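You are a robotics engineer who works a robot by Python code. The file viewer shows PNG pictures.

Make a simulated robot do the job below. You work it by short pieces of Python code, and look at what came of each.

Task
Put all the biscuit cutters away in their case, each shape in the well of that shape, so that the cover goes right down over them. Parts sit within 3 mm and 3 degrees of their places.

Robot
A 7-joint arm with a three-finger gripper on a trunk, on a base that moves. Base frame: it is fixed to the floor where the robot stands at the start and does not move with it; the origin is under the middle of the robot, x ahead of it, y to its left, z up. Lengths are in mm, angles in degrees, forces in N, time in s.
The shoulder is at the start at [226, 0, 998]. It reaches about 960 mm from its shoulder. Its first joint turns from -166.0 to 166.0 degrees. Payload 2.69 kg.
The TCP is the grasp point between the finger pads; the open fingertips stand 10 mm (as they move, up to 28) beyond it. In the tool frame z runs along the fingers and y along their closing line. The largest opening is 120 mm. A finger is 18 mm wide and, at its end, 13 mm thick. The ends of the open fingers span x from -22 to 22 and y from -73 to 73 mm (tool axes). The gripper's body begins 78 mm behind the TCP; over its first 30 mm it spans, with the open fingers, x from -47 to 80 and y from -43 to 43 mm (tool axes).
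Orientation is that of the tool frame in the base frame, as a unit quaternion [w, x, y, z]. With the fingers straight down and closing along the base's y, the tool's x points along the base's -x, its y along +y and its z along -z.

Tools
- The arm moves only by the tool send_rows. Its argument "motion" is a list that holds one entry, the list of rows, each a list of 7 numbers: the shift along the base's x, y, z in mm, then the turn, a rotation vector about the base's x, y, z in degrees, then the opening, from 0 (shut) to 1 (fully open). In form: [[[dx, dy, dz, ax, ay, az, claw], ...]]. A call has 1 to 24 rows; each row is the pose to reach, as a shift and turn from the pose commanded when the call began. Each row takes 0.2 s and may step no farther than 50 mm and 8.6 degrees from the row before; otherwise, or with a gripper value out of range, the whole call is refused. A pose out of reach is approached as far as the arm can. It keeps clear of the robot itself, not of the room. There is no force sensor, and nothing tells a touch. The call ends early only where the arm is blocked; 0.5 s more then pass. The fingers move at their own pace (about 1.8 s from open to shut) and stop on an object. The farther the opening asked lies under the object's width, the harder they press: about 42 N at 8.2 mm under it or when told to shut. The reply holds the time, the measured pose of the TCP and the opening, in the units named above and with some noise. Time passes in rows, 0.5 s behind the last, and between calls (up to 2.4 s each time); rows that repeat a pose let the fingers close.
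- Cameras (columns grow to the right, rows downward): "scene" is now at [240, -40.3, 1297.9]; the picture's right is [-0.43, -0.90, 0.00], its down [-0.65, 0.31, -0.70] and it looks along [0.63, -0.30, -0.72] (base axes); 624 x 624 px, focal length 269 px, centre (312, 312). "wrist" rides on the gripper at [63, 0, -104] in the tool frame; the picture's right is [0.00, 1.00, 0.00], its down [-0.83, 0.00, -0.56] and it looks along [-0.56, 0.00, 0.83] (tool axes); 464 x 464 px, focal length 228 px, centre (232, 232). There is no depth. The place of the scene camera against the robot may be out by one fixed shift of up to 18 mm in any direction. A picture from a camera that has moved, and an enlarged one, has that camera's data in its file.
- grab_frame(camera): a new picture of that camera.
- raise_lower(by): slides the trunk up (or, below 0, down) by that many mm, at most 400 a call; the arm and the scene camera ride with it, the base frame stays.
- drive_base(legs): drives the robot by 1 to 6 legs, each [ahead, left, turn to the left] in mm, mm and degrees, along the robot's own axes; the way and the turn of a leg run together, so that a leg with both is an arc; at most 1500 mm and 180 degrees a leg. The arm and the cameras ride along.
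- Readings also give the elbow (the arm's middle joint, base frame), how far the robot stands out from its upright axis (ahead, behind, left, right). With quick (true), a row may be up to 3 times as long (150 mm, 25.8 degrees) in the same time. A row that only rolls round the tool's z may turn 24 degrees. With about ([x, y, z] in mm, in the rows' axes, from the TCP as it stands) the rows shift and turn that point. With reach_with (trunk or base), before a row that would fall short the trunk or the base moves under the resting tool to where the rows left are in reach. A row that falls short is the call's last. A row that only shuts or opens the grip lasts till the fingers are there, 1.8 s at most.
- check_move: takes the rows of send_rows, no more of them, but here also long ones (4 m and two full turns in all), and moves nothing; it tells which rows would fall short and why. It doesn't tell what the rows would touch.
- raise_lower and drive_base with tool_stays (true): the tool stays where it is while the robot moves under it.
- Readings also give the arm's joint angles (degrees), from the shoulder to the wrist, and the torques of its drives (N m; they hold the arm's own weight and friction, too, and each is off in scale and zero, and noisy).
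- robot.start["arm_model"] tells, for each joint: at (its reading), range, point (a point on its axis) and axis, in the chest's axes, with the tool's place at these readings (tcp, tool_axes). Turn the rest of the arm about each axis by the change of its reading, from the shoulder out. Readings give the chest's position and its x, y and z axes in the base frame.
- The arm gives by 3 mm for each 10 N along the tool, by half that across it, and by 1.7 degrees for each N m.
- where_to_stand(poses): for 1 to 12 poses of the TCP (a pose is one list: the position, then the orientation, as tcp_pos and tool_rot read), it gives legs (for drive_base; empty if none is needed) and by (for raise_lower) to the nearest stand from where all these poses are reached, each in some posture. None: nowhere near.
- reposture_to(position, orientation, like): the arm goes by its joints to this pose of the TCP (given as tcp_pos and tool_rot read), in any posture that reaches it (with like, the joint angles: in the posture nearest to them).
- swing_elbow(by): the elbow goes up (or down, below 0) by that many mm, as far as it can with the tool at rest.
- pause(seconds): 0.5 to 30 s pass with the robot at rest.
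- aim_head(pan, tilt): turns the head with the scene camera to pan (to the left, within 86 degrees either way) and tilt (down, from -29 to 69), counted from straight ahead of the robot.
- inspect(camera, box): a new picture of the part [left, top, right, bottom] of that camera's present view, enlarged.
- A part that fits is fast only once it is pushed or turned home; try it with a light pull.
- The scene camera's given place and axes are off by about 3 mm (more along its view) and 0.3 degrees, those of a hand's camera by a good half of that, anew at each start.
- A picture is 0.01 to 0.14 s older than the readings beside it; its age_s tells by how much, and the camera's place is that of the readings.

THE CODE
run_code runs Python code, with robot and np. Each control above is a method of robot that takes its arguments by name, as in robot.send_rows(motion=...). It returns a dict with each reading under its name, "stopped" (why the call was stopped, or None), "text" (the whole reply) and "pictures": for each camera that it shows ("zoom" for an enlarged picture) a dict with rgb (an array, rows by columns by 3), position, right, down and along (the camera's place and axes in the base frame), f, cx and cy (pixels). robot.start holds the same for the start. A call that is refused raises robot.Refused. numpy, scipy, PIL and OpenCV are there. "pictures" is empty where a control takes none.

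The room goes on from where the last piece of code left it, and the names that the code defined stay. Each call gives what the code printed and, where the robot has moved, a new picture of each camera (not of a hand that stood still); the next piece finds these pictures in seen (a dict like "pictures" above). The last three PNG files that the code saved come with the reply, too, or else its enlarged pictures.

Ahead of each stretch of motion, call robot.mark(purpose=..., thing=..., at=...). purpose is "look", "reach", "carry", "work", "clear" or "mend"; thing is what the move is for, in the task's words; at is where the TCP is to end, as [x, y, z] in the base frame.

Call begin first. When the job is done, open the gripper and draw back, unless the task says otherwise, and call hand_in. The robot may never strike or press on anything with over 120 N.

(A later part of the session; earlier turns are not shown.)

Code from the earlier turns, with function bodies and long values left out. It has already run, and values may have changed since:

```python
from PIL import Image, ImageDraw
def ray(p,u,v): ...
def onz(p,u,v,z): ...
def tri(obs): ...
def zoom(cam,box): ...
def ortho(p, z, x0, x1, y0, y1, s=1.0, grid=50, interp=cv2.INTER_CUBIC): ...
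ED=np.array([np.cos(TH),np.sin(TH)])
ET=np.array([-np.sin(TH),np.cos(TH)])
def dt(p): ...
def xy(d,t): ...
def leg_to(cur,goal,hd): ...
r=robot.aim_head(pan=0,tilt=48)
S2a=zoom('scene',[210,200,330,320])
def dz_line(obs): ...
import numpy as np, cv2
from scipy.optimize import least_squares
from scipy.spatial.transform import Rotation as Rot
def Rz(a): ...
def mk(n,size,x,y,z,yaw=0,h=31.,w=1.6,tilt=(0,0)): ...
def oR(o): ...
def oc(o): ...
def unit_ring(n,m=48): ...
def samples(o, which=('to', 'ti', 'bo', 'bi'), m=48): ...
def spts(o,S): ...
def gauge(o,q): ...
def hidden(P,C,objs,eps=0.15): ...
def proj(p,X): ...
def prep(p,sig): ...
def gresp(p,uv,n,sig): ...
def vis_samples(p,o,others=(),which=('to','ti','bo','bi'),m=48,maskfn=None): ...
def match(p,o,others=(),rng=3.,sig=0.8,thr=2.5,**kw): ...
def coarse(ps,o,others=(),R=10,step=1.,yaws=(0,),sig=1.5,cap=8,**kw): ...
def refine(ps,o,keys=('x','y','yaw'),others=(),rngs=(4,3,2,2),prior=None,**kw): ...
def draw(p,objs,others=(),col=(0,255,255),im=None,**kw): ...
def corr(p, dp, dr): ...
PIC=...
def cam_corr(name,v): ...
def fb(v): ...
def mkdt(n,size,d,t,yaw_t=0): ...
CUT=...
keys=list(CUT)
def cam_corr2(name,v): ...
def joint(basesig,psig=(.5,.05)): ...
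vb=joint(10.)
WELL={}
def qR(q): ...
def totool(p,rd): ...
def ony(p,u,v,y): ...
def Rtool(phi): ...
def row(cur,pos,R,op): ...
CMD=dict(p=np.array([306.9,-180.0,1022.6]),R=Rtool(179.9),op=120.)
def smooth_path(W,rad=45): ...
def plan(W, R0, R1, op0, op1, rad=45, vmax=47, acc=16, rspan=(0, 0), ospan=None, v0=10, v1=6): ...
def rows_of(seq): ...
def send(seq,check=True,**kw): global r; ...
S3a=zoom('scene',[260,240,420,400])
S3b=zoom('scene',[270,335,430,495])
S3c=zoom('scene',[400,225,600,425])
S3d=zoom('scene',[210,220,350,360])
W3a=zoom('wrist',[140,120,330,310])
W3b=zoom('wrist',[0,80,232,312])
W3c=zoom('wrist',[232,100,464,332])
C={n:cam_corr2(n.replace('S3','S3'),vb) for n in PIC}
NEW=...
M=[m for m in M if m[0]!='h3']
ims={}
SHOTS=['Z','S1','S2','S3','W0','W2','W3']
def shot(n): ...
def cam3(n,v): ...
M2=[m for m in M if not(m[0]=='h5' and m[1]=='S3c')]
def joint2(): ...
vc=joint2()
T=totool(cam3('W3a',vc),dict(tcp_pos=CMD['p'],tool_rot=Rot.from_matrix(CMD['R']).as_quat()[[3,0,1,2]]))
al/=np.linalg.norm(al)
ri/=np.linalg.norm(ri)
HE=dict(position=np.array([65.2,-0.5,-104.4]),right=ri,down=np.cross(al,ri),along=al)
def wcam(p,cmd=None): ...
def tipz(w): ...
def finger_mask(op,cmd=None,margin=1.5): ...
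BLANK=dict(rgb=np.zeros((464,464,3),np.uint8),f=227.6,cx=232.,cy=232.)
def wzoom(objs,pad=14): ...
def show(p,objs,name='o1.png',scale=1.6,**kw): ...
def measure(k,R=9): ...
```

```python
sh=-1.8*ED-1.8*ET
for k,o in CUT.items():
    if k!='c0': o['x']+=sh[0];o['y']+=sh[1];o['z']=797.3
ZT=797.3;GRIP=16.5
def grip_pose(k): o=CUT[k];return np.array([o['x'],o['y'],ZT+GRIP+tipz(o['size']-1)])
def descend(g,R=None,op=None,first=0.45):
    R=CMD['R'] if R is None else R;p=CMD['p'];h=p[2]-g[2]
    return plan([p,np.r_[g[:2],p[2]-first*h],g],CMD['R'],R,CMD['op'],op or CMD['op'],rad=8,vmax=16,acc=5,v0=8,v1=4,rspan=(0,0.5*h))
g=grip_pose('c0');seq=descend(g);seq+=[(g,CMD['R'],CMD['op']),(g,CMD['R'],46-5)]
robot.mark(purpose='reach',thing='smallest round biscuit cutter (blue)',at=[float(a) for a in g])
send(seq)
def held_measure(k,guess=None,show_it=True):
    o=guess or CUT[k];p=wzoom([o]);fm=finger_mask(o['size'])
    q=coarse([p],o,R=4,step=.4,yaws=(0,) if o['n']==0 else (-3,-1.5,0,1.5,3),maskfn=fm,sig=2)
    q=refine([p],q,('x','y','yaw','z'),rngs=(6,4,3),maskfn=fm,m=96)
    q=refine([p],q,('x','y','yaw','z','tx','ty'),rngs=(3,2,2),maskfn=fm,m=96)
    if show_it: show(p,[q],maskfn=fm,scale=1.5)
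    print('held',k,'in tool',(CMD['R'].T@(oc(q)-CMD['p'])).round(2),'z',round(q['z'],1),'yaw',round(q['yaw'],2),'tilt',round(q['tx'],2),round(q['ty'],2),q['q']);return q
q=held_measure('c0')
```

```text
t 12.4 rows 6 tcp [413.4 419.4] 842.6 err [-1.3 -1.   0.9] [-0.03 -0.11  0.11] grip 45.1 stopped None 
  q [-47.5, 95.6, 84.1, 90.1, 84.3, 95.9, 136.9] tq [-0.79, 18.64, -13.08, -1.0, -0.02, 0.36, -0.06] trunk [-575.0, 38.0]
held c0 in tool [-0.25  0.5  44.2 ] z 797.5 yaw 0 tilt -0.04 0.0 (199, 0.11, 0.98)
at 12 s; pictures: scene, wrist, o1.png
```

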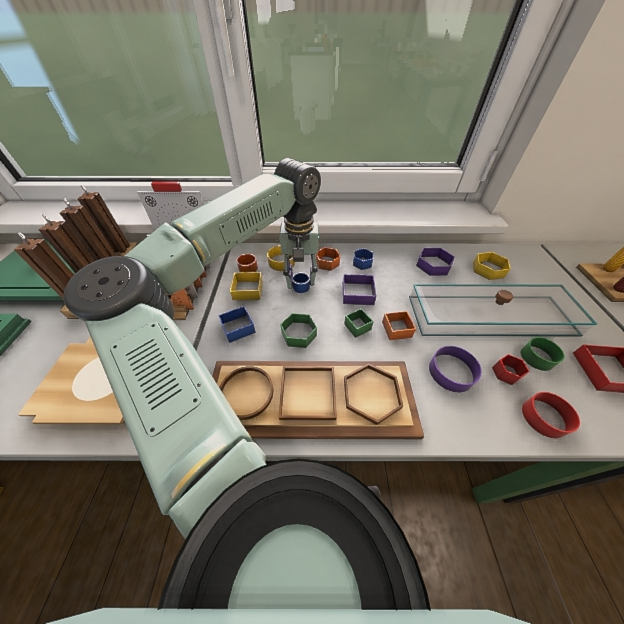

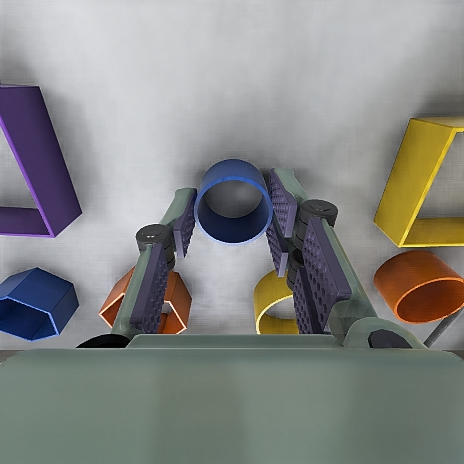

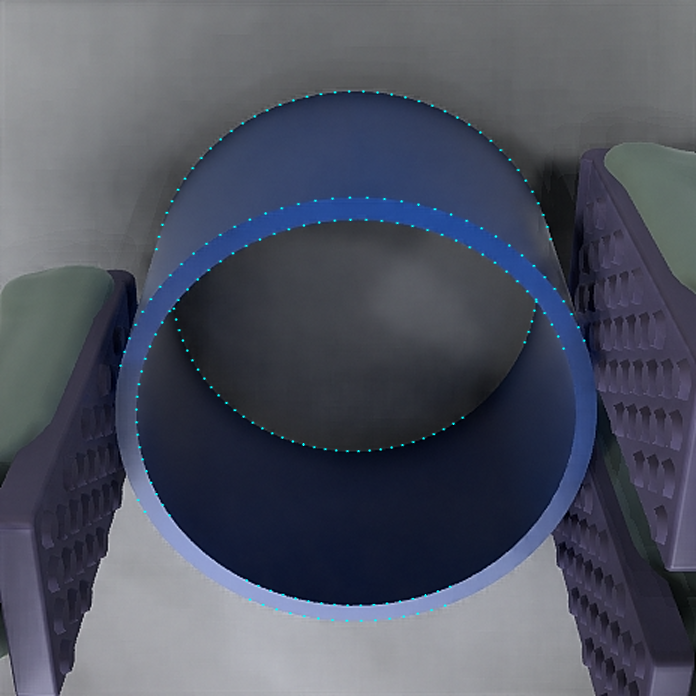

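```python
def to_tool(o): return dict(c=CMD['R'].T@(oc(o)-CMD['p']),R=CMD['R'].T@oR(o))
def from_tool(o,h,cmd=None):
    cmd=cmd or CMD;c=cmd['p']+cmd['R']@h['c'];R=cmd['R']@h['R']
    z=R[:,2];ax=np.cross([0,0,1.],z);tv=ax/max(np.linalg.norm(ax),1e-12)*np.arcsin(np.linalg.norm(ax))
    R2=Rot.from_rotvec(-tv).as_matrix()@R
    return dict(o,x=c[0],y=c[1],z=c[2],tx=float(np.degrees(tv[0])),ty=float(np.degrees(tv[1])),yaw=float(np.degrees(np.arctan2(R2[1,0],R2[0,0]))))
HELD=to_tool(q)
for k,n,d,t,yaw in [('c',0,102,513,0),('s',4,102,398,-34.3),('h',6,102,280,-4.3)]: WELL[k]=mk(n,99.6,*xy(d,t),821,yaw,12,4)
goal=np.array([WELL['c']['x'],WELL['c']['y'],888.]);p=CMD['p']
seq=plan([p,np.r_[p[:2],902],goal],CMD['R'],Rtool(185),CMD['op'],CMD['op'],rad=[(35,60)],rspan=(40,10))
robot.mark(purpose='carry',thing='smallest round biscuit cutter (blue)',at=[float(goal[0]),float(goal[1]),865.])
send(seq)
q=held_measure('c0',from_tool(CUT['c0'],HELD),False)
pw=wzoom([WELL['c']]);fm=finger_mask(46)
w=coarse([pw],WELL['c'],[q],R=9,step=.6,maskfn=fm,sig=2)
w=refine([pw],w,('x','y','z'),[q],rngs=(5,4,3),maskfn=fm,m=96);print(dt(oc(w)),w)
w=refine([pw],w,('x','y','z','h','w'),[q],rngs=(3,3,2),maskfn=fm,m=96);print(dt(oc(w)),w)
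show(pw,[w,q],maskfn=fm)
```

```text
t 15.1 rows 10 tcp [100.9 512.5] 888.3 err [-1.2  0.2  0.3] [ 0.22 -0.06  0.12] grip 45.1 stopped None 
  q [-98.7, 98.4, 65.6, 143.3, 65.4, 97.5, 126.8] tq [-0.48, 11.06, -9.16, -3.72, 0.12, 0.25, -0.02] trunk [-575.0, 38.0]
held c0 in tool [-0.27  0.5  44.15] z 843.8 yaw 5.0 tilt -0.1 -0.05 (200, 0.09, 1.0)
[104.11906656 513.14184702] {'n': 0, 'size': 99.6, 'x': 768.8172182373871, 'y': 96.71163614255175, 'z': 818.5885911857574, 'yaw': 0.0, 'h': 12.0, 'w': 4.0, 'tx': 0.0, 'ty': 0.0, 'q': (118, 0.28, 0.85)}
[104.0692306  513.10968561] {'n': 0, 'size': 99.6, 'x': 768.7579250410865, 'y': 96.71315151743293, 'z': 819.1421156364789, 'yaw': 0.0, 'h': 11.395195199955745, 'w': 4.114436150841516, 'tx': 0.0, 'ty': 0.0, 'q': (117, 0.3, 0.9)}
at 15 s; pictures: scene, wrist, o1.png
```

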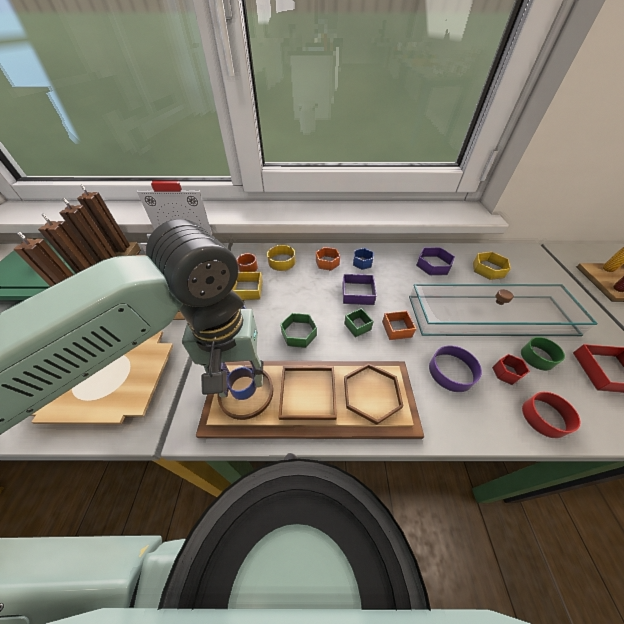

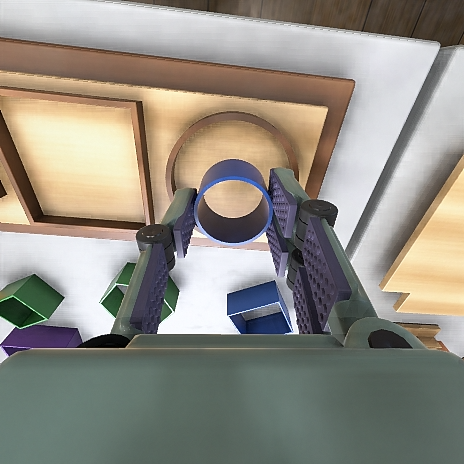

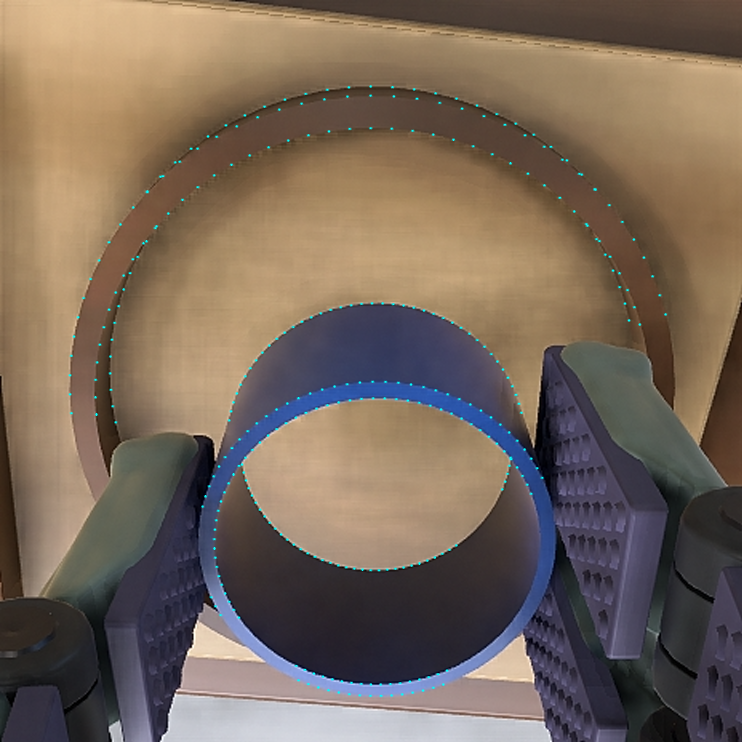

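```python
C={n:cam3(n,vc) for n in PIC}
pw2=wcam(zoom('wrist',[0,60,200,260]))
MM=[]
for k,ps in [('c',['S2c','Z0a','S1a']),('s',['S3b','S1a']),('h',['S3b'])]:
    for n in ps:
        o=dict(WELL[k],z=820);o=coarse([C[n]],o,R=8);o=refine([C[n]],o,('x','y','yaw','size','h','w'),m=96)
        print(k,n,dt(oc(o)).round(1),[round(o[a],2) for a in('yaw','size','h','w')],o['q'])
        MM.append((k,C[n],0)+match(C[n],o,rng=1.5,m=96))
MM.append(('c',pw,1)+match(pw,w,[q],rng=2,m=96,maskfn=fm))
ws=coarse([pw2],dict(WELL['s'],z=819),R=8,step=.6);ws=refine([pw2],ws,('x','y','yaw','z','h','w'),m=96,maskfn=fm);print(dt(oc(ws)),ws)
MM.append(('s',pw2,1)+match(pw2,ws,rng=2,m=96,maskfn=fm))
show(pw2,[ws])
def wells_of(v,fr):
    x,y,yaw,p1,p2,z,size,h,ww=v[:9];e=np.array([-np.sin(np.radians(yaw)),np.cos(np.radians(yaw))]);c=np.array([x,y])+(0 if fr else v[9:11]);z=z+(0 if fr else 0.6)
    return dict(c=mk(0,size,*c,z,0,h,ww),s=mk(4,size,*(c-e*p1),z,yaw,h,ww),h=mk(6,size,*(c-e*p2),z,yaw+30,h,ww))
def f(v):
    Ws=[wells_of(v,0),wells_of(v,1)]
    return np.concatenate([((proj(p,spts(Ws[fr][k],S))-uv)*n).sum(1) for k,p,fr,S,uv,n in MM])
rr=least_squares(f,[w['x'],w['y'],-34.3,115,233,819,99.6,12,4,3,2],loss='soft_l1',f_scale=.5);print(rr.x.round(2),np.median(np.abs(rr.fun)))
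WN=wells_of(rr.x,1);print({k:dt(oc(o)).round(2) for k,o in WN.items()})
```

```text
c S2c [106.9 517.4] [0.0, 99.52, 11.62, 4.09] (288, 0.11, 0.99)
c Z0a [107.1 517.8] [0.0, 99.46, 11.66, 4.09] (281, 0.1, 0.97)
c S1a [107.4 518.1] [0.0, 99.42, 11.62, 4.1] (280, 0.1, 1.0)
s S3b [106.1 402.7] [-34.49, 98.97, 12.37, 3.61] (288, 0.28, 0.94)
s S1a [106.8 403.9] [-34.48, 99.26, 12.0, 3.95] (287, 0.15, 0.94)
h S3b [105.9 284.6] [-4.49, 99.12, 12.45, 3.79] (288, 0.19, 0.97)
[103.66961042 398.63284526] {'n': 4, 'size': 99.6, 'x': 703.9171179500437, 'y': 2.369225325067527, 'z': 819.0248012155411, 'yaw': -34.66991518863436, 'h': 12.155745684263415, 'w': 3.880548939455313, 'tx': 0.0, 'ty': 0.0, 'q': (244, 0.2, 0.9)}
[768.5   97.05 -34.49 113.9  232.26 820.36  99.07  11.91   3.95   4.33
   1.61] 0.27533558600714847
{'c': array([103.66, 513.24]), 's': array([103.28, 399.35]), 'h': array([102.88, 280.99])}
at 15 s; pictures: o1.png
```

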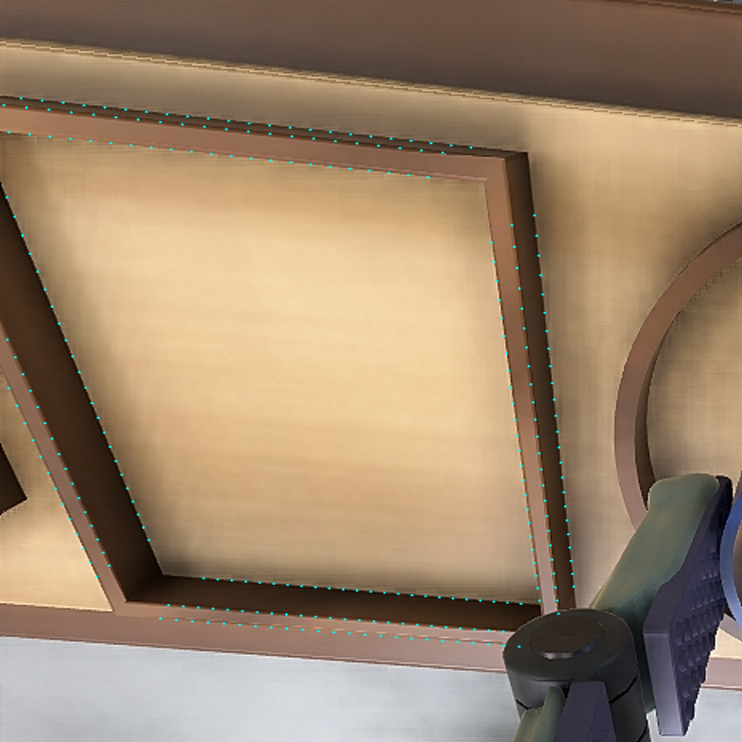

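```python
for k in WN: WELL[k]=dict(WN[k],size=99.3,z=819.7,h=12,w=4);WELL[k]['x']+=.17;WELL[k]['y']-=.1
ZF=819.7;PLACED=[]
def place_cmd(k,q,target,press=0.4,level=True):
    # q: held cutter as measured; target: dict with x,y,yaw. gives the tool pose that sets q upright on the well floor at the target
    h=to_tool(q);n=q['n']
    dy=0 if n==0 else (target['yaw']-q['yaw']+180/n)%(360/n)-180/n
    R=Rz(dy)@(Rot.from_rotvec(np.radians([-q['tx'],-q['ty'],0])).as_matrix() if level and np.hypot(q['tx'],q['ty'])>0.3 else np.eye(3))@CMD['R']
    return np.array([target['x'],target['y'],ZF-press])-R@h['c'],R,h
def leave_seq(g,R,op,nxt,phi,zh=878):
    o=CUT[nxt];goal=np.array([o['x'],o['y'],zh]);op2=o['size']+17
    return plan([g,np.r_[g[:2],g[2]+52],goal],R,Rtool(phi),op,op2,rad=[(24,70)],rspan=(50,15),ospan=(70,15),v0=12),goal
g,R,h=place_cmd('c0',q,WELL['c'])
seq=descend(g,R);seq+=[(g,R,CMD['op']),(g,R,62)]
robot.mark(purpose='carry',thing='smallest round biscuit cutter (blue)',at=[float(a) for a in g])
send(seq);CUT['c0']=dict(from_tool(CUT['c0'],h),z=ZF,tx=0,ty=0);PLACED.append('c0')
q=held_measure('c0')
pw=wzoom([WELL['c']]);w=refine([pw],WELL['c'],('x','y','z'),[q],rngs=(5,4,3),maskfn=finger_mask(62),m=96);print(dt(oc(w)),w['z'],dt(oc(q)),q['z'])
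```

```text
t 16.6 rows 5 tcp [102.3 513. ] 863.7 err [-1.   0.9  0.2] [ 0.22 -0.06  0.12] grip 62.1 stopped None 
  q [-98.5, 96.8, 69.9, 144.8, 69.7, 95.9, 126.3] tq [-0.62, 11.14, -9.34, -3.38, -0.01, 0.33, -0.04] trunk [-575.0, 38.0]
held c0 in tool [-0.25  0.32 44.19] z 819.3 yaw 5.0 tilt -0.28 0.11 (200, 0.12, 0.98)
[103.75460635 513.70377115] 819.1300986730319 [103.85242977 513.078588  ] 819.2587880094355
at 17 s; pictures: scene, wrist, o1.png
```

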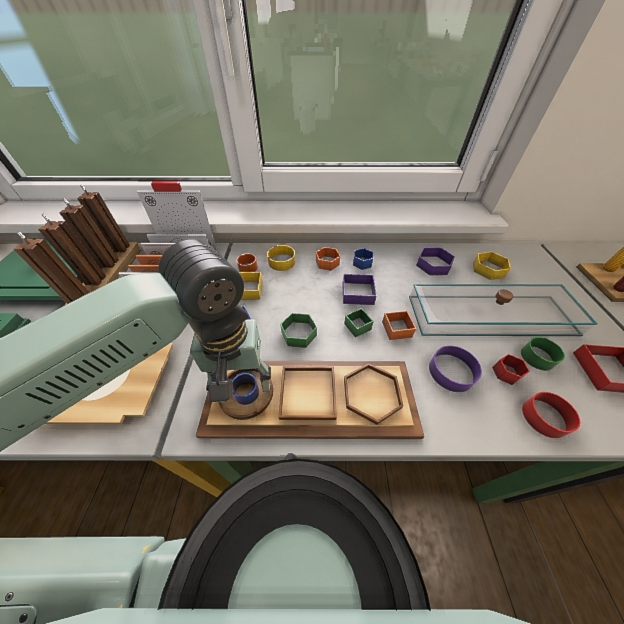

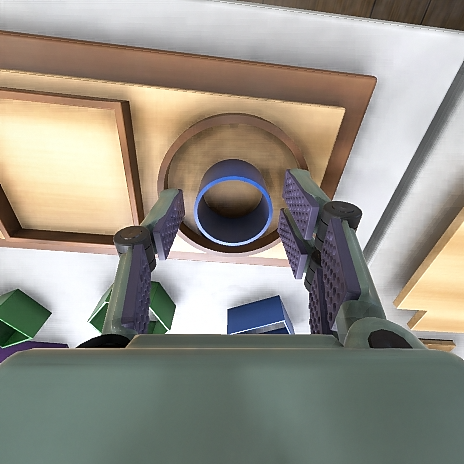

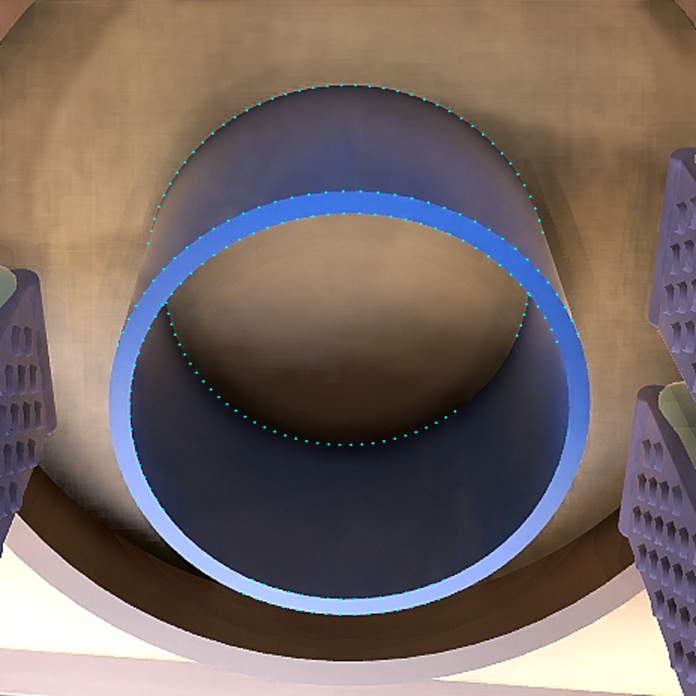

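```python
ZF=819.2
for k in WELL: WELL[k]['z']=ZF
CUT['c0']=dict(q,z=ZF,tx=0,ty=0);WELL['c'].update(x=w['x'],y=w['y'])
NAME=dict(c0='blue round',c1='orange round',c2='green round',c3='red round',c4='yellow round',c5='purple round',s0='green square',s1='orange square',s2='blue square',s3='yellow square',s4='purple square',s5='red square',h0='red hexagonal',h1='blue hexagonal',h2='orange hexagonal',h3='green hexagonal',h4='yellow hexagonal',h5='purple hexagonal')
def mark(pur,k,at): robot.mark(purpose=pur,thing=NAME[k]+' biscuit cutter',at=[round(float(a),1) for a in at])
seq,goal=leave_seq(CMD['p'],CMD['R'],CMD['op'],'c1',195)
mark('clear','c0',seq[1][0]);
mark('reach','c1',grip_pose('c1'));send(seq)
q=measure('c1')
```

```text
t 19.4 rows 12 tcp [493.9 576. ] 879.0 err [ 1.7 -0.3  1. ] [ 0.15  0.21 -0.15] grip 71.7 stopped None 
  q [-44.5, 100.3, 87.9, 56.9, 82.4, 97.6, 152.1] tq [-1.17, 23.77, -10.84, -0.93, 0.18, 0.32, -0.02] trunk [-575.0, 38.0]
c1 at [491.8 575.3] z 795.5 yaw 0 moved by [-0.5  0. ] 0 fit (282, 0.19, 0.99)
at 19 s; pictures: scene, wrist, o1.png
```

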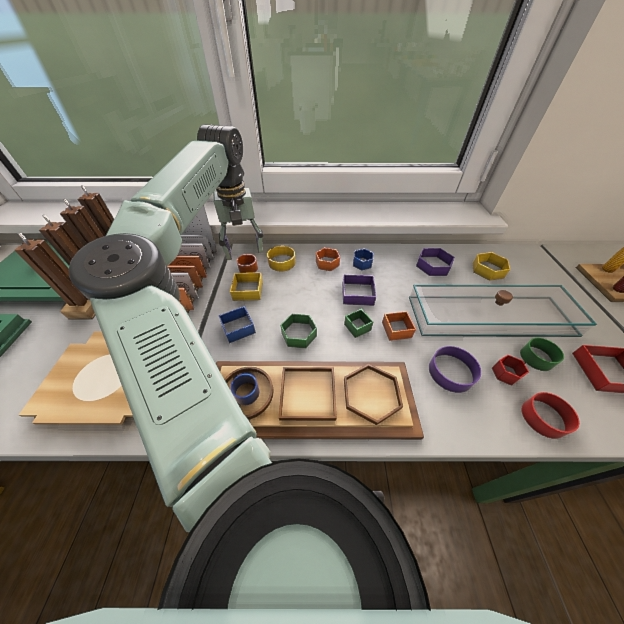

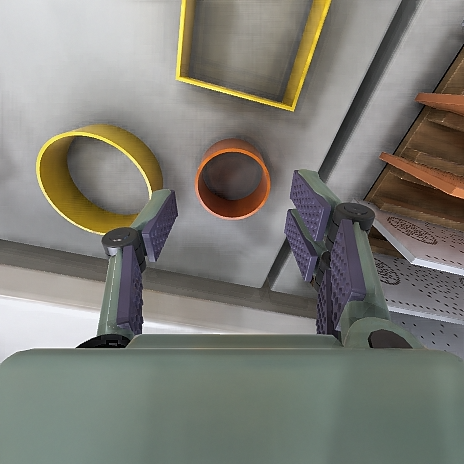

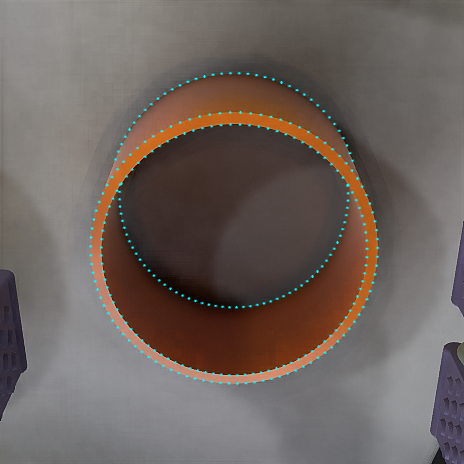

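```python
def pick_carry(k,phi_well,phi_pick=None,zb=857.,via=None):
    global HELD
    o=CUT[k];zt=0.5*(o['z']+ZT);g=np.array([o['x'],o['y'],zt+GRIP+tipz(o['size']-1)])
    R=CMD['R'] if phi_pick is None else Rtool(phi_pick)
    op=o['size']-5
    s1=descend(g,R)+[(g,R,CMD['op']),(g,R,op)]
    HELD=dict(c=np.array([0,0.4,g[2]-o['z']]),R=R.T@oR(o))
    w=WELL[k[0]];R2=Rtool(phi_well);goal=np.array([w['x'],w['y'],zb])-R2@HELD['c']
    s2=plan([g,np.r_[g[:2],goal[2]+8]]+(via or [])+[goal],R,R2,op,op,rad=[(38,60)]+[60]*len(via or []),rspan=(45,12))
    t=robot.check_move(motion=[rows_of((s1+s2)[::2][:23]+s2[-1:])])['text']
    if 'every row is in reach' not in t: print(t);raise RuntimeError('reach')
    mark('reach',k,g);send(s1,check=False)
    if abs(r['gripper_width']-o['size'])>3: raise RuntimeError('grip width')
    mark('carry',k,goal-[0,0,zb-ZF]);send(s2,check=False)
def look_well(k,Rw=3):
    fm=finger_mask(CUT[k]['size'])
    q=held_measure(k,from_tool(CUT[k],HELD),False)
    inner=[j for j in PLACED if j[0]==k[0]];io=[CUT[j] for j in inner];W=WELL[k[0]];oth=[CUT[j] for j in PLACED if j[0]!=k[0]]
    pw=wzoom([W,q],6)
    w=coarse([pw],W,[q]+io+oth,R=Rw,step=.4,maskfn=fm,sig=1.5,m=96,yaws=(0,) if W['n']==0 else(-1,-.5,0,.5,1))
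    w=refine([pw],w,('x','y','yaw','z'),[q]+io+oth,rngs=(3,3,2,2),maskfn=fm,m=144,prior=dict(z=(ZF,.3)))
    d=oc(w)-oc(W);print('well',dt(oc(w)).round(2),round(w['z'],2),'yaw',round(w['yaw'],2),'shift',(dt(oc(w))-dt(oc(W))).round(2),w['q'])
    dyaw=w['yaw']-W['yaw']
    for j in inner:
        c=oc(w)+Rz(dyaw)@(oc(CUT[j])-oc(W));CUT[j]=dict(CUT[j],x=c[0],y=c[1],z=w['z'],yaw=CUT[j]['yaw']+dyaw)
    WELL[k[0]]=w;tg=dict(w)
    if inner:
        j=inner[-1];io=[CUT[i] for i in inner[:-1]]
        c=refine([pw],CUT[j],('x','y','yaw'),[q,w]+io+oth,rngs=(3,2.5,2,2),maskfn=fm,m=144)
        n=w['n'];dy=0 if n==0 else (c['yaw']-w['yaw']+180/n)%(360/n)-180/n
        print('inner',j,'off well',(dt(oc(c))-dt(oc(w))).round(2),'yaw off',round(dy,2),'(expected',(dt(oc(CUT[j]))-dt(oc(w))).round(2),')',c['q']);CUT[j]=c
        tg.update(x=w['x']+.35*(c['x']-w['x']),y=w['y']+.35*(c['y']-w['y']),yaw=w['yaw']+.35*dy)
    print('held off target',(dt(oc(q))-dt(oc(tg))).round(2),'yaw',0 if w['n']==0 else round((q['yaw']-tg['yaw']+180/w['n'])%(360/w['n'])-180/w['n'],2))
    show(pw,[w,q]+[CUT[j] for j in inner[-1:]],others=[CUT[j] for j in inner[:-1]],maskfn=fm,scale=1.8)
    return q,tg
pick_carry('c1',185);q,tg=look_well('c1')
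```

```text
t 21.6 rows 6 tcp [493.2 574.5] 840.4 err [ 0.6 -1.5 -0.1] [ 0.21 -0.15 -0.15] grip 53.9 stopped None 
  q [-45.6, 97.4, 89.5, 59.6, 84.0, 94.3, 150.8] tq [-0.62, 23.21, -10.86, -0.92, 0.06, 0.25, 0.0] trunk [-575.0, 38.0]
t 24.4 rows 12 tcp [104.2 511.9] 901.2 err [-0.4 -1.4 -0.7] [0.06 0.22 0.12] grip 53.9 stopped None 
  q [-98.3, 99.9, 63.8, 141.8, 63.0, 97.9, 127.3] tq [0.45, 10.54, -9.27, -4.01, -0.04, 0.4, 0.02] trunk [-575.0, 38.0]
held c1 in tool [ 0.53  0.34 43.27] z 858.7 yaw -10.0 tilt -0.23 0.11 (216, 0.1, 1.0)
well [103.68 513.97] 820.56 yaw 0.0 shift [-0.08  0.27] (224, 0.2, 0.91)
inner c0 off well [ 0.1  -0.51] yaw off 0 (expected [ 0.1  -0.63] ) (277, 0.14, 1.0)
held off target [-0.48 -0.2 ] yaw 0
at 24 s; pictures: scene, wrist, o1.png
```

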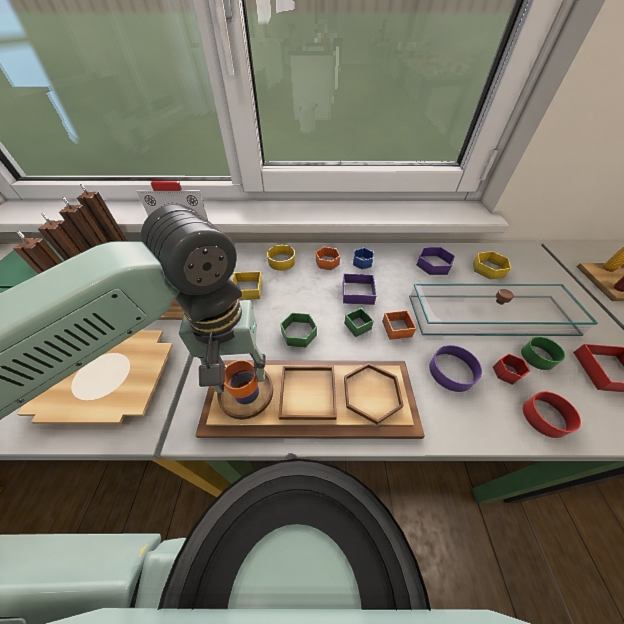

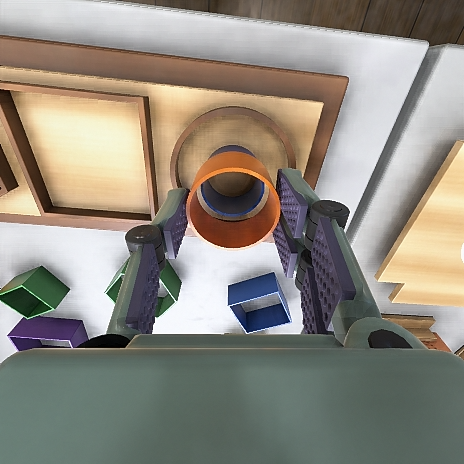

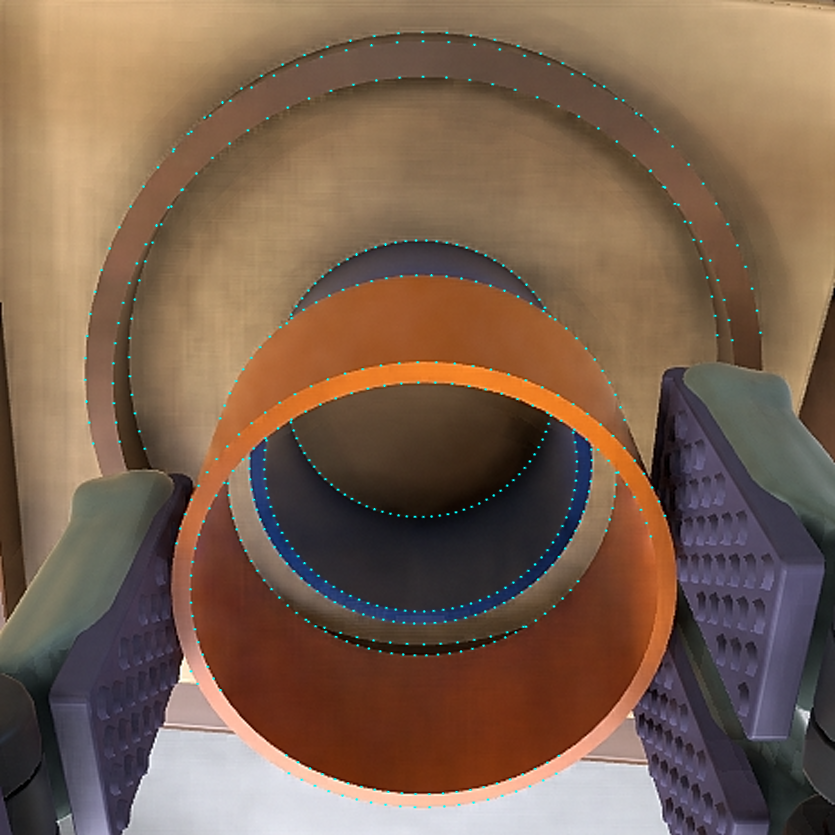

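```python
def put(k,q,tg,press=0.5):
    g,R,h=place_cmd(k,q,tg,press);p=CMD['p'];H=p[2]-g[2]
    s=[(np.r_[g[:2],p[2]-2],R,CMD['op'])]+plan([np.r_[g[:2],p[2]-2],g],R,R,CMD['op'],CMD['op'],vmax=11,acc=3,v0=4,v1=3)
    mark('carry',k,g);send(s)
    fm=finger_mask(CUT[k]['size']);inner=[CUT[j] for j in PLACED if j[0]==k[0]];oth=[CUT[j] for j in PLACED if j[0]!=k[0]];W=WELL[k[0]]
    q2=from_tool(q,h);pw=wzoom([W,q2],6)
    q2=refine([pw],q2,('x','y','yaw','z','tx','ty'),inner+[W],rngs=(3,2.5,2,2),maskfn=fm,m=144)
    w=refine([pw],W,('x','y','yaw','z'),[q2]+inner+oth,rngs=(4,3,2,2),maskfn=fm,m=144,prior=dict(z=(q2['z'],.5)))
    slip=to_tool(q2)['c']-h['c'];n=w['n'];dy=0 if n==0 else (q2['yaw']-w['yaw']+180/n)%(360/n)-180/n
    print('down: slip',slip.round(2),'tilt',round(q2['tx'],2),round(q2['ty'],2),'above floor',round(q2['z']-w['z'],2),'off well',(dt(oc(q2))-dt(oc(w))).round(2),'yaw off',round(dy,2),q2['q'],w['q'])
    show(pw,[w,q2],others=inner,maskfn=fm,name='o2.png',scale=1.5)
    if np.abs(slip).max()>1.5 or q2['z']-w['z']>2 or np.hypot(q2['tx'],q2['ty'])>1.5: raise RuntimeError('not seated')
    c=oc(W)+(oc(q2)-oc(w));CUT[k]=dict(q2,x=c[0],y=c[1],z=W['z'],tx=0,ty=0,yaw=W['yaw']+dy);PLACED.append(k)
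def release_next(k,nxt,phi,extra=15,meas=True,zh=878,via=None):
    op=CUT[k]['size']+extra;g=CMD['p'].copy();R=CMD['R']
    o=CUT[nxt];goal=np.array([o['x'],o['y'],zh]);op2=o['size']+17
    s=plan([g,np.r_[g[:2],g[2]+50]]+(via or [])+[goal],R,Rtool(phi),op,op2,rad=[(24,70)]+[60]*len(via or []),rspan=(45,15),ospan=(65,15),v0=12)
    t=robot.check_move(motion=[rows_of(s[:24])])['text']
    if 'every row is in reach' not in t: print(t);raise RuntimeError('reach')
    mark('clear',k,s[0][0]);send([(g,R,op)]+s[:1],check=False) if False else send([(g,R,op)],check=False)
    mark('reach',nxt,grip_pose(nxt));send(s,check=False)
    if meas: return measure(nxt)
put('c1',q,tg)
```

```text
t 26.1 rows 7 tcp [105.2 513.5] 863.2 err [ 0.8 -0.5  1.2] [-0.06 -0.22 -0.13] grip 53.9 stopped None 
  q [-98.6, 97.2, 70.1, 144.5, 69.8, 95.4, 126.8] tq [-0.02, 10.12, -8.09, -2.7, -0.04, 0.24, -0.06] trunk [-575.0, 38.0]
down: slip [ 0.04  0.04 -0.08] tilt -0.07 0.22 above floor -3.2 off well [ 0.3  -0.13] yaw off 0 (256, 0.15, 0.98) (86, 0.73, 0.65)
at 26 s; pictures: scene, wrist, o2.png
```

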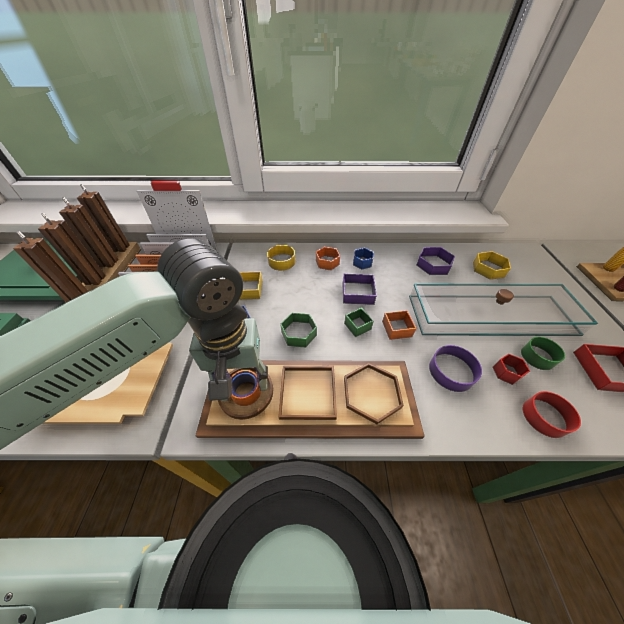

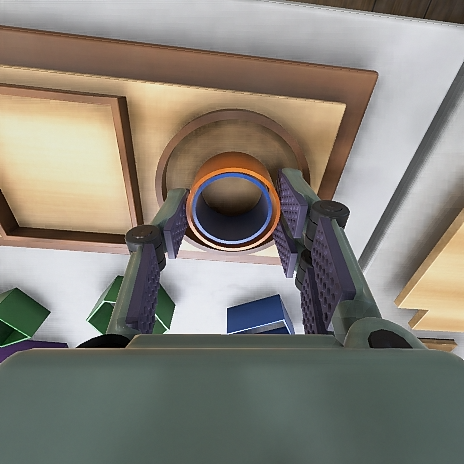

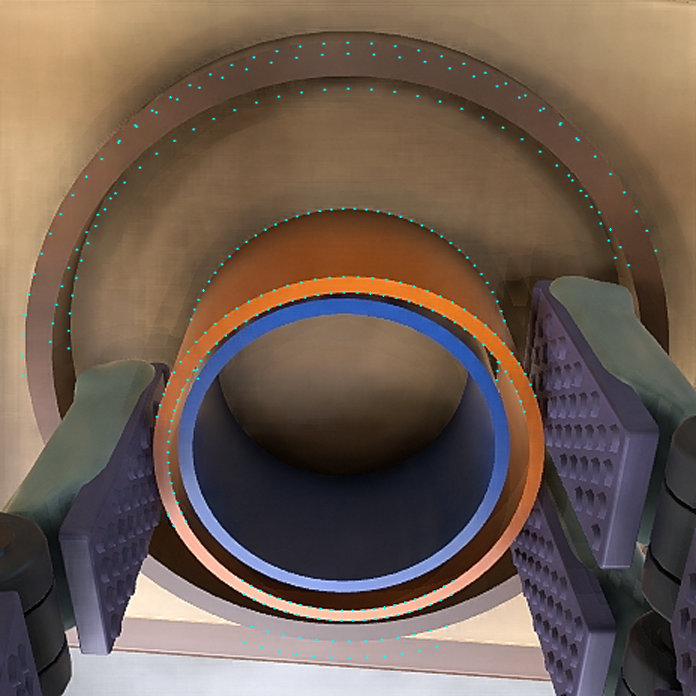

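```python
def nest_fit(k,held=True,name='o2.png',guess=None):
    fm=finger_mask(CUT[k]['size'] if held else CMD['op']);ks=[j for j in PLACED if j[0]==k[0] and j!=k];oth=[CUT[j] for j in PLACED if j[0]!=k[0]];W=WELL[k[0]]
    q2=guess;pw=wzoom([W,q2],8);inner=[CUT[j] for j in ks]
    q2=refine([pw],q2,('x','y','yaw','z','tx','ty'),inner+[W],rngs=(3,2.5,2,2),maskfn=fm,m=144)
    w=coarse([pw],dict(W,z=q2['z']-.2),[q2]+inner+oth,R=2.7,step=.3,maskfn=fm,sig=1.2,m=96,yaws=(0,) if W['n']==0 else(-.6,-.3,0,.3,.6))
    w=refine([pw],w,('x','y','yaw','z'),[q2]+inner+oth,rngs=(3,2,2),maskfn=fm,m=144,prior=dict(z=(q2['z']-.2,.3)))
    res={k:q2};d=oc(w)-oc(W)
    for j in ks:
        o=CUT[j];o=dict(o,x=o['x']+d[0],y=o['y']+d[1],z=w['z']);rest=[dict(CUT[i],x=CUT[i]['x']+d[0],y=CUT[i]['y']+d[1],z=w['z']) for i in ks if i!=j]+[q2]
        o=coarse([pw],o,rest,R=1.2,step=.3,maskfn=fm,sig=1,m=96,which=('to','ti'))
        res[j]=refine([pw],o,('x','y','yaw'),rest,rngs=(2,2),maskfn=fm,m=144)
    n=w['n'];print('well seen at',(dt(oc(w))-dt(oc(W))).round(2),'z',round(w['z'],2),w['q'])
    for j in sorted(res):
        o=res[j];dy=0 if n==0 else (o['yaw']-w['yaw']+180/n)%(360/n)-180/n
        print(' ',j,'off well',(dt(oc(o))-dt(oc(w))).round(2),'yaw',round(dy,2),'dz',round(o['z']-w['z'],2),'tilt',round(o['tx'],2),round(o['ty'],2),o['q'])
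        c=oc(W)+oc(o)-oc(w);CUT[j]=dict(o,x=c[0],y=c[1],z=W['z'],tx=0,ty=0,yaw=W['yaw']+dy)
    show(pw,[w]+list(res.values()),maskfn=fm,name=name,scale=1.5)
    return q2,w
q2,w=nest_fit('c1',guess=from_tool(q,place_cmd.__globals__['HELD'] if False else dict(c=np.array([.53,.34,43.27]),R=CMD['R'].T)))
```

```text
well seen at [-1.4  -0.39] z 818.54 (198, 0.25, 0.92)
  c0 off well [ 0.21 -0.53] yaw 0 dz 0.0 tilt 0 0 (308, 0.19, 1.0)
  c1 off well [1.37 0.24] yaw 0 dz 0.26 tilt -0.06 0.22 (257, 0.14, 0.98)
at 26 s; pictures: o2.png
```

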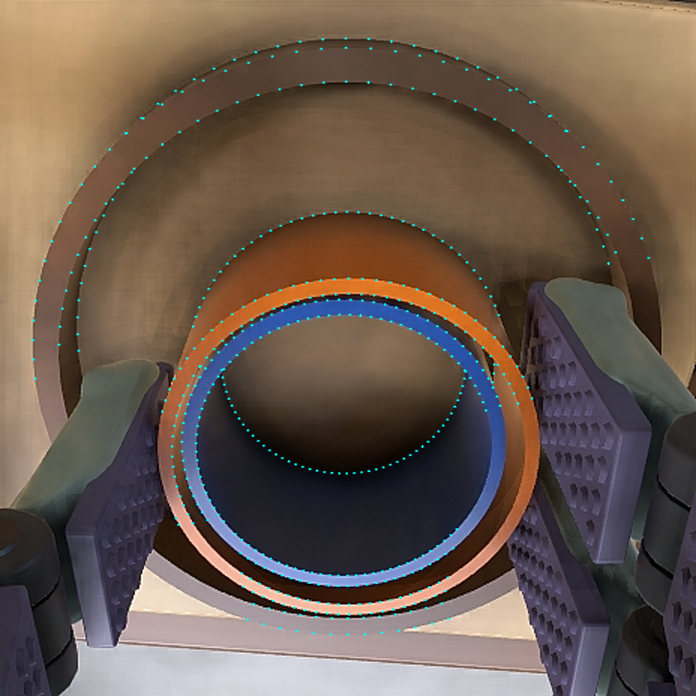

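```python
h=to_tool(q2)
g=CMD['p']+np.r_[-0.6*ED-0.2*ET,1.6]
mark('carry','c1',g);send([(g,CMD['R'],CMD['op'])])
q2,w=nest_fit('c1',guess=from_tool(q2,h))
```

```text
t 26.7 rows 1 tcp [103.7 513.5] 863.3 err [ 0.2  0.1 -0.3] [-0.06 -0.22 -0.13] grip 53.9 stopped None 
  q [-98.8, 97.1, 69.9, 144.7, 69.7, 95.5, 126.8] tq [-0.77, 10.03, -9.5, -2.9, 0.02, 0.3, -0.01] trunk [-575.0, 38.0]
well seen at [-0.99 -0.46] z 820.06 (194, 0.23, 0.91)
  c0 off well [ 0.26 -0.56] yaw 0 dz 0.0 tilt 0 0 (305, 0.15, 1.0)
  c1 off well [0.37 0.09] yaw 0 dz 0.32 tilt -0.05 0.24 (258, 0.15, 0.98)
at 27 s; pictures: scene, wrist, o2.png
```

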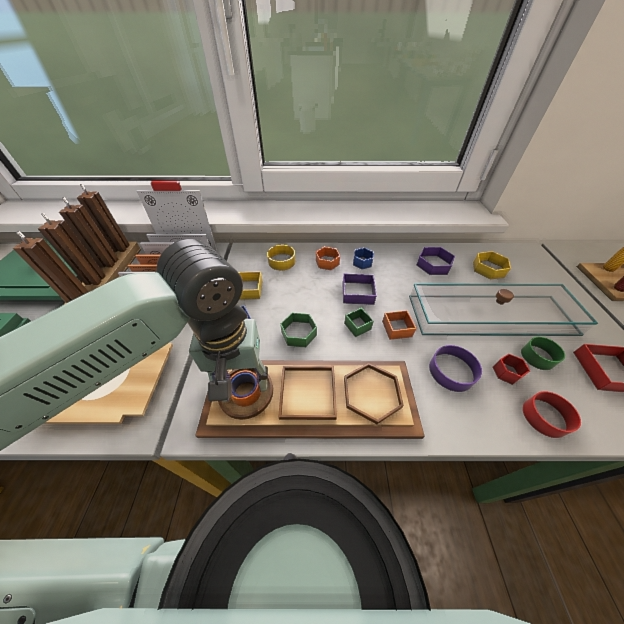

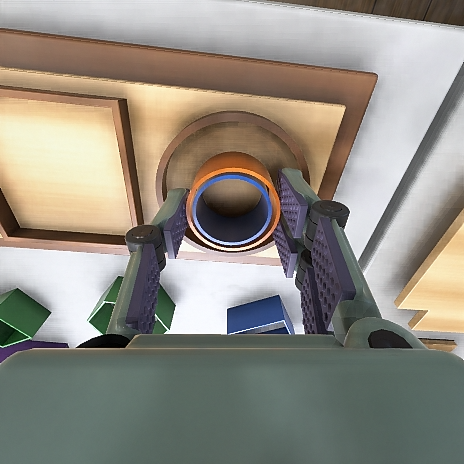

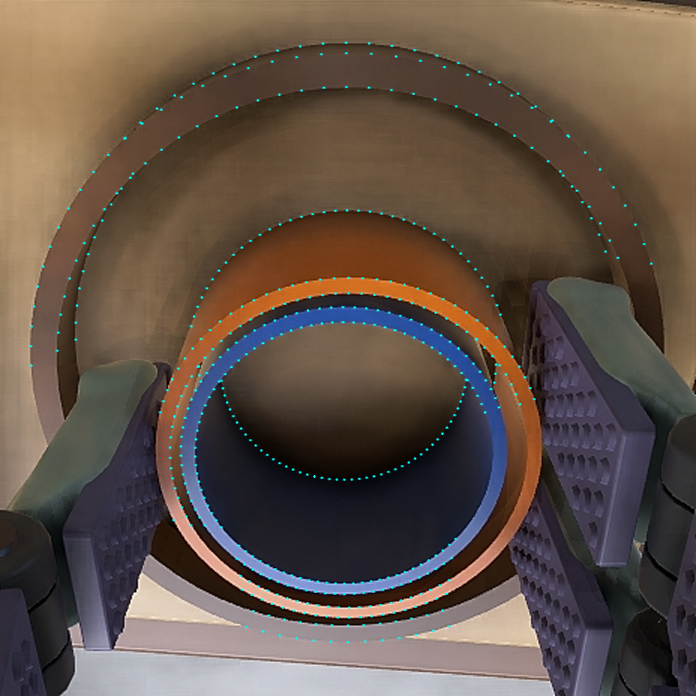

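```python
def put(k,q,tg,bias=(-0.5,-0.2),dz=0.1):
    global ZF
    ZF=0.5*(WELL[k[0]]['z']+820.2)
    b=bias[0]*ED+bias[1]*ET;tg=dict(tg,x=tg['x']+b[0],y=tg['y']+b[1])
    g,R,h=place_cmd(k,q,tg,-dz);p=CMD['p'];ZF=820.2
    s=[(np.r_[g[:2],p[2]-2.5],R,CMD['op'])]+plan([np.r_[g[:2],p[2]-2.5],g],R,R,CMD['op'],CMD['op'],vmax=11,acc=3,v0=4,v1=3)
    mark('carry',k,g);send(s)
    q2,w=nest_fit(k,guess=from_tool(q,h));slip=to_tool(q2)['c']-h['c'];print('slip',slip.round(2))
    if np.abs(slip).max()>1.2 or q2['z']-w['z']>2 or np.hypot(q2['tx'],q2['ty'])>1.2: raise RuntimeError('not seated')
    PLACED.append(k);return q2,w
ZF=820.2
def release_next(k,nxt,phi,extra=15,zh=878,via=None,op2=None):
    op=CUT[k]['size']+extra;g=CMD['p'].copy();R=CMD['R']
    o=CUT[nxt];goal=np.array([o['x'],o['y'],zh]);op2=op2 or o['size']+17
    s=plan([g,np.r_[g[:2],g[2]+50]]+(via or [])+[goal],R,Rtool(phi),op,op2,rad=[(24,70)]+[60]*len(via or []),rspan=(45,15),ospan=(65,15),v0=12)
    t=robot.check_move(motion=[rows_of(s[:24])])['text']
    if 'every row is in reach' not in t: print(t);raise RuntimeError('reach')
    mark('clear',k,s[0][0]);send([(g,R,op),s[0]][:1],check=False)
    mark('reach',nxt,grip_pose(nxt));send(s,check=False)
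    return measure(nxt)
q=release_next('c1','c2',172)
```

```text
t 27.4 rows 1 tcp [103.7 513.5] 863.3 err [ 0.2  0.1 -0.3] [-0.06 -0.22 -0.13] grip 69.2 stopped None 
  q [-98.8, 97.1, 69.9, 144.7, 69.7, 95.5, 126.8] tq [-0.5, 10.17, -9.6, -3.01, 0.03, 0.35, 0.06] trunk [-575.0, 38.0]
t 31.2 rows 16 tcp [191.1 -91.2] 877.6 err [-1.8  0.8 -0.4] [-0.11  0.04  0.21] grip 79.7 stopped None 
  q [15.8, 104.9, 91.0, 78.5, 75.3, 91.9, 93.3] tq [-0.73, 20.29, -12.61, -1.95, 0.11, 0.19, -0.01] trunk [-575.0, 38.0]
c2 at [194.8 -91. ] z 797.4 yaw 0 moved by [ 1.7 -0.1] 0 fit (284, 0.13, 0.99)
at 31 s; pictures: scene, wrist, o1.png
```

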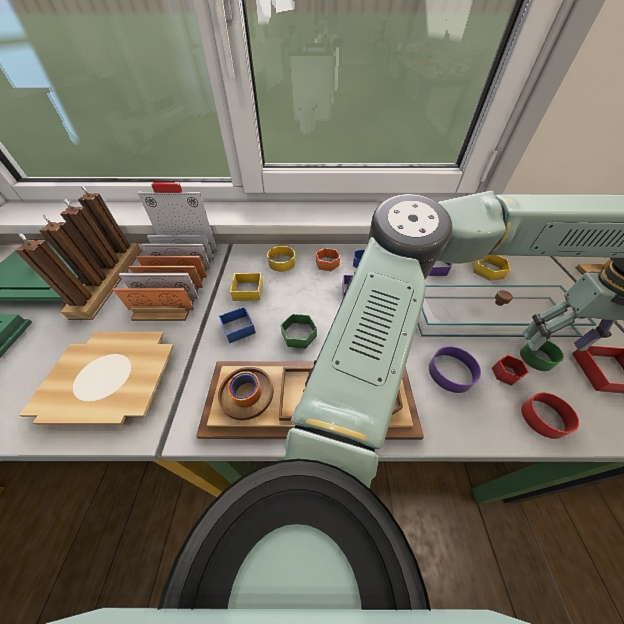

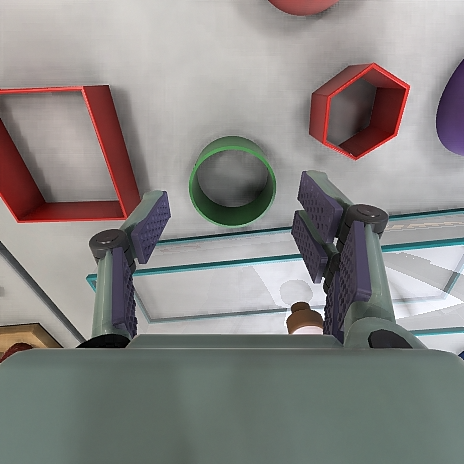

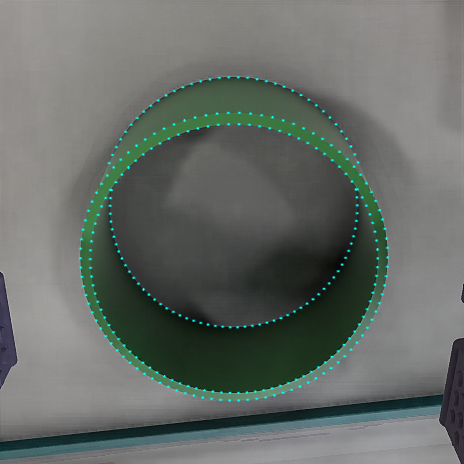

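```python
COV=[wcam(zoom('wrist',[70,190,240,360])),wcam(zoom('wrist',[260,170,440,350]))]
pick_carry('c2',185);q,tg=look_well('c2')
```

```text
t 33.5 rows 6 tcp [192.9 -92.2] 841.2 err [-2.3  0.   0.5] [-0.19 -0.17  0.21] grip 62.6 stopped None 
  q [15.7, 102.2, 93.2, 79.6, 77.6, 89.0, 92.9] tq [-0.3, 20.42, -12.36, -2.43, 0.02, 0.3, 0.0] trunk [-575.0, 38.0]
t 37.3 rows 17 tcp [103.3 514.5] 902.0 err [0.2 1.  1.7] [-0.11  0.03 -0.25] grip 62.6 stopped None 
  q [-99.1, 99.8, 64.8, 142.2, 63.9, 96.9, 128.4] tq [-0.12, 10.48, -9.42, -4.06, 0.09, 0.38, -0.02] trunk [-575.0, 38.0]
held c2 in tool [ 0.54  0.52 43.23] z 857.1 yaw 13.0 tilt 0.04 0.1 (232, 0.11, 1.0)
well [102.71 512.56] 818.95 yaw 0.0 shift [-0.96 -1.42] (244, 0.24, 0.89)
inner c1 off well [0.57 0.13] yaw off 0 (expected [0.37 0.09] ) (225, 0.22, 0.99)
held off target [0.21 1.44] yaw 0
at 37 s; pictures: scene, wrist, o1.png
```

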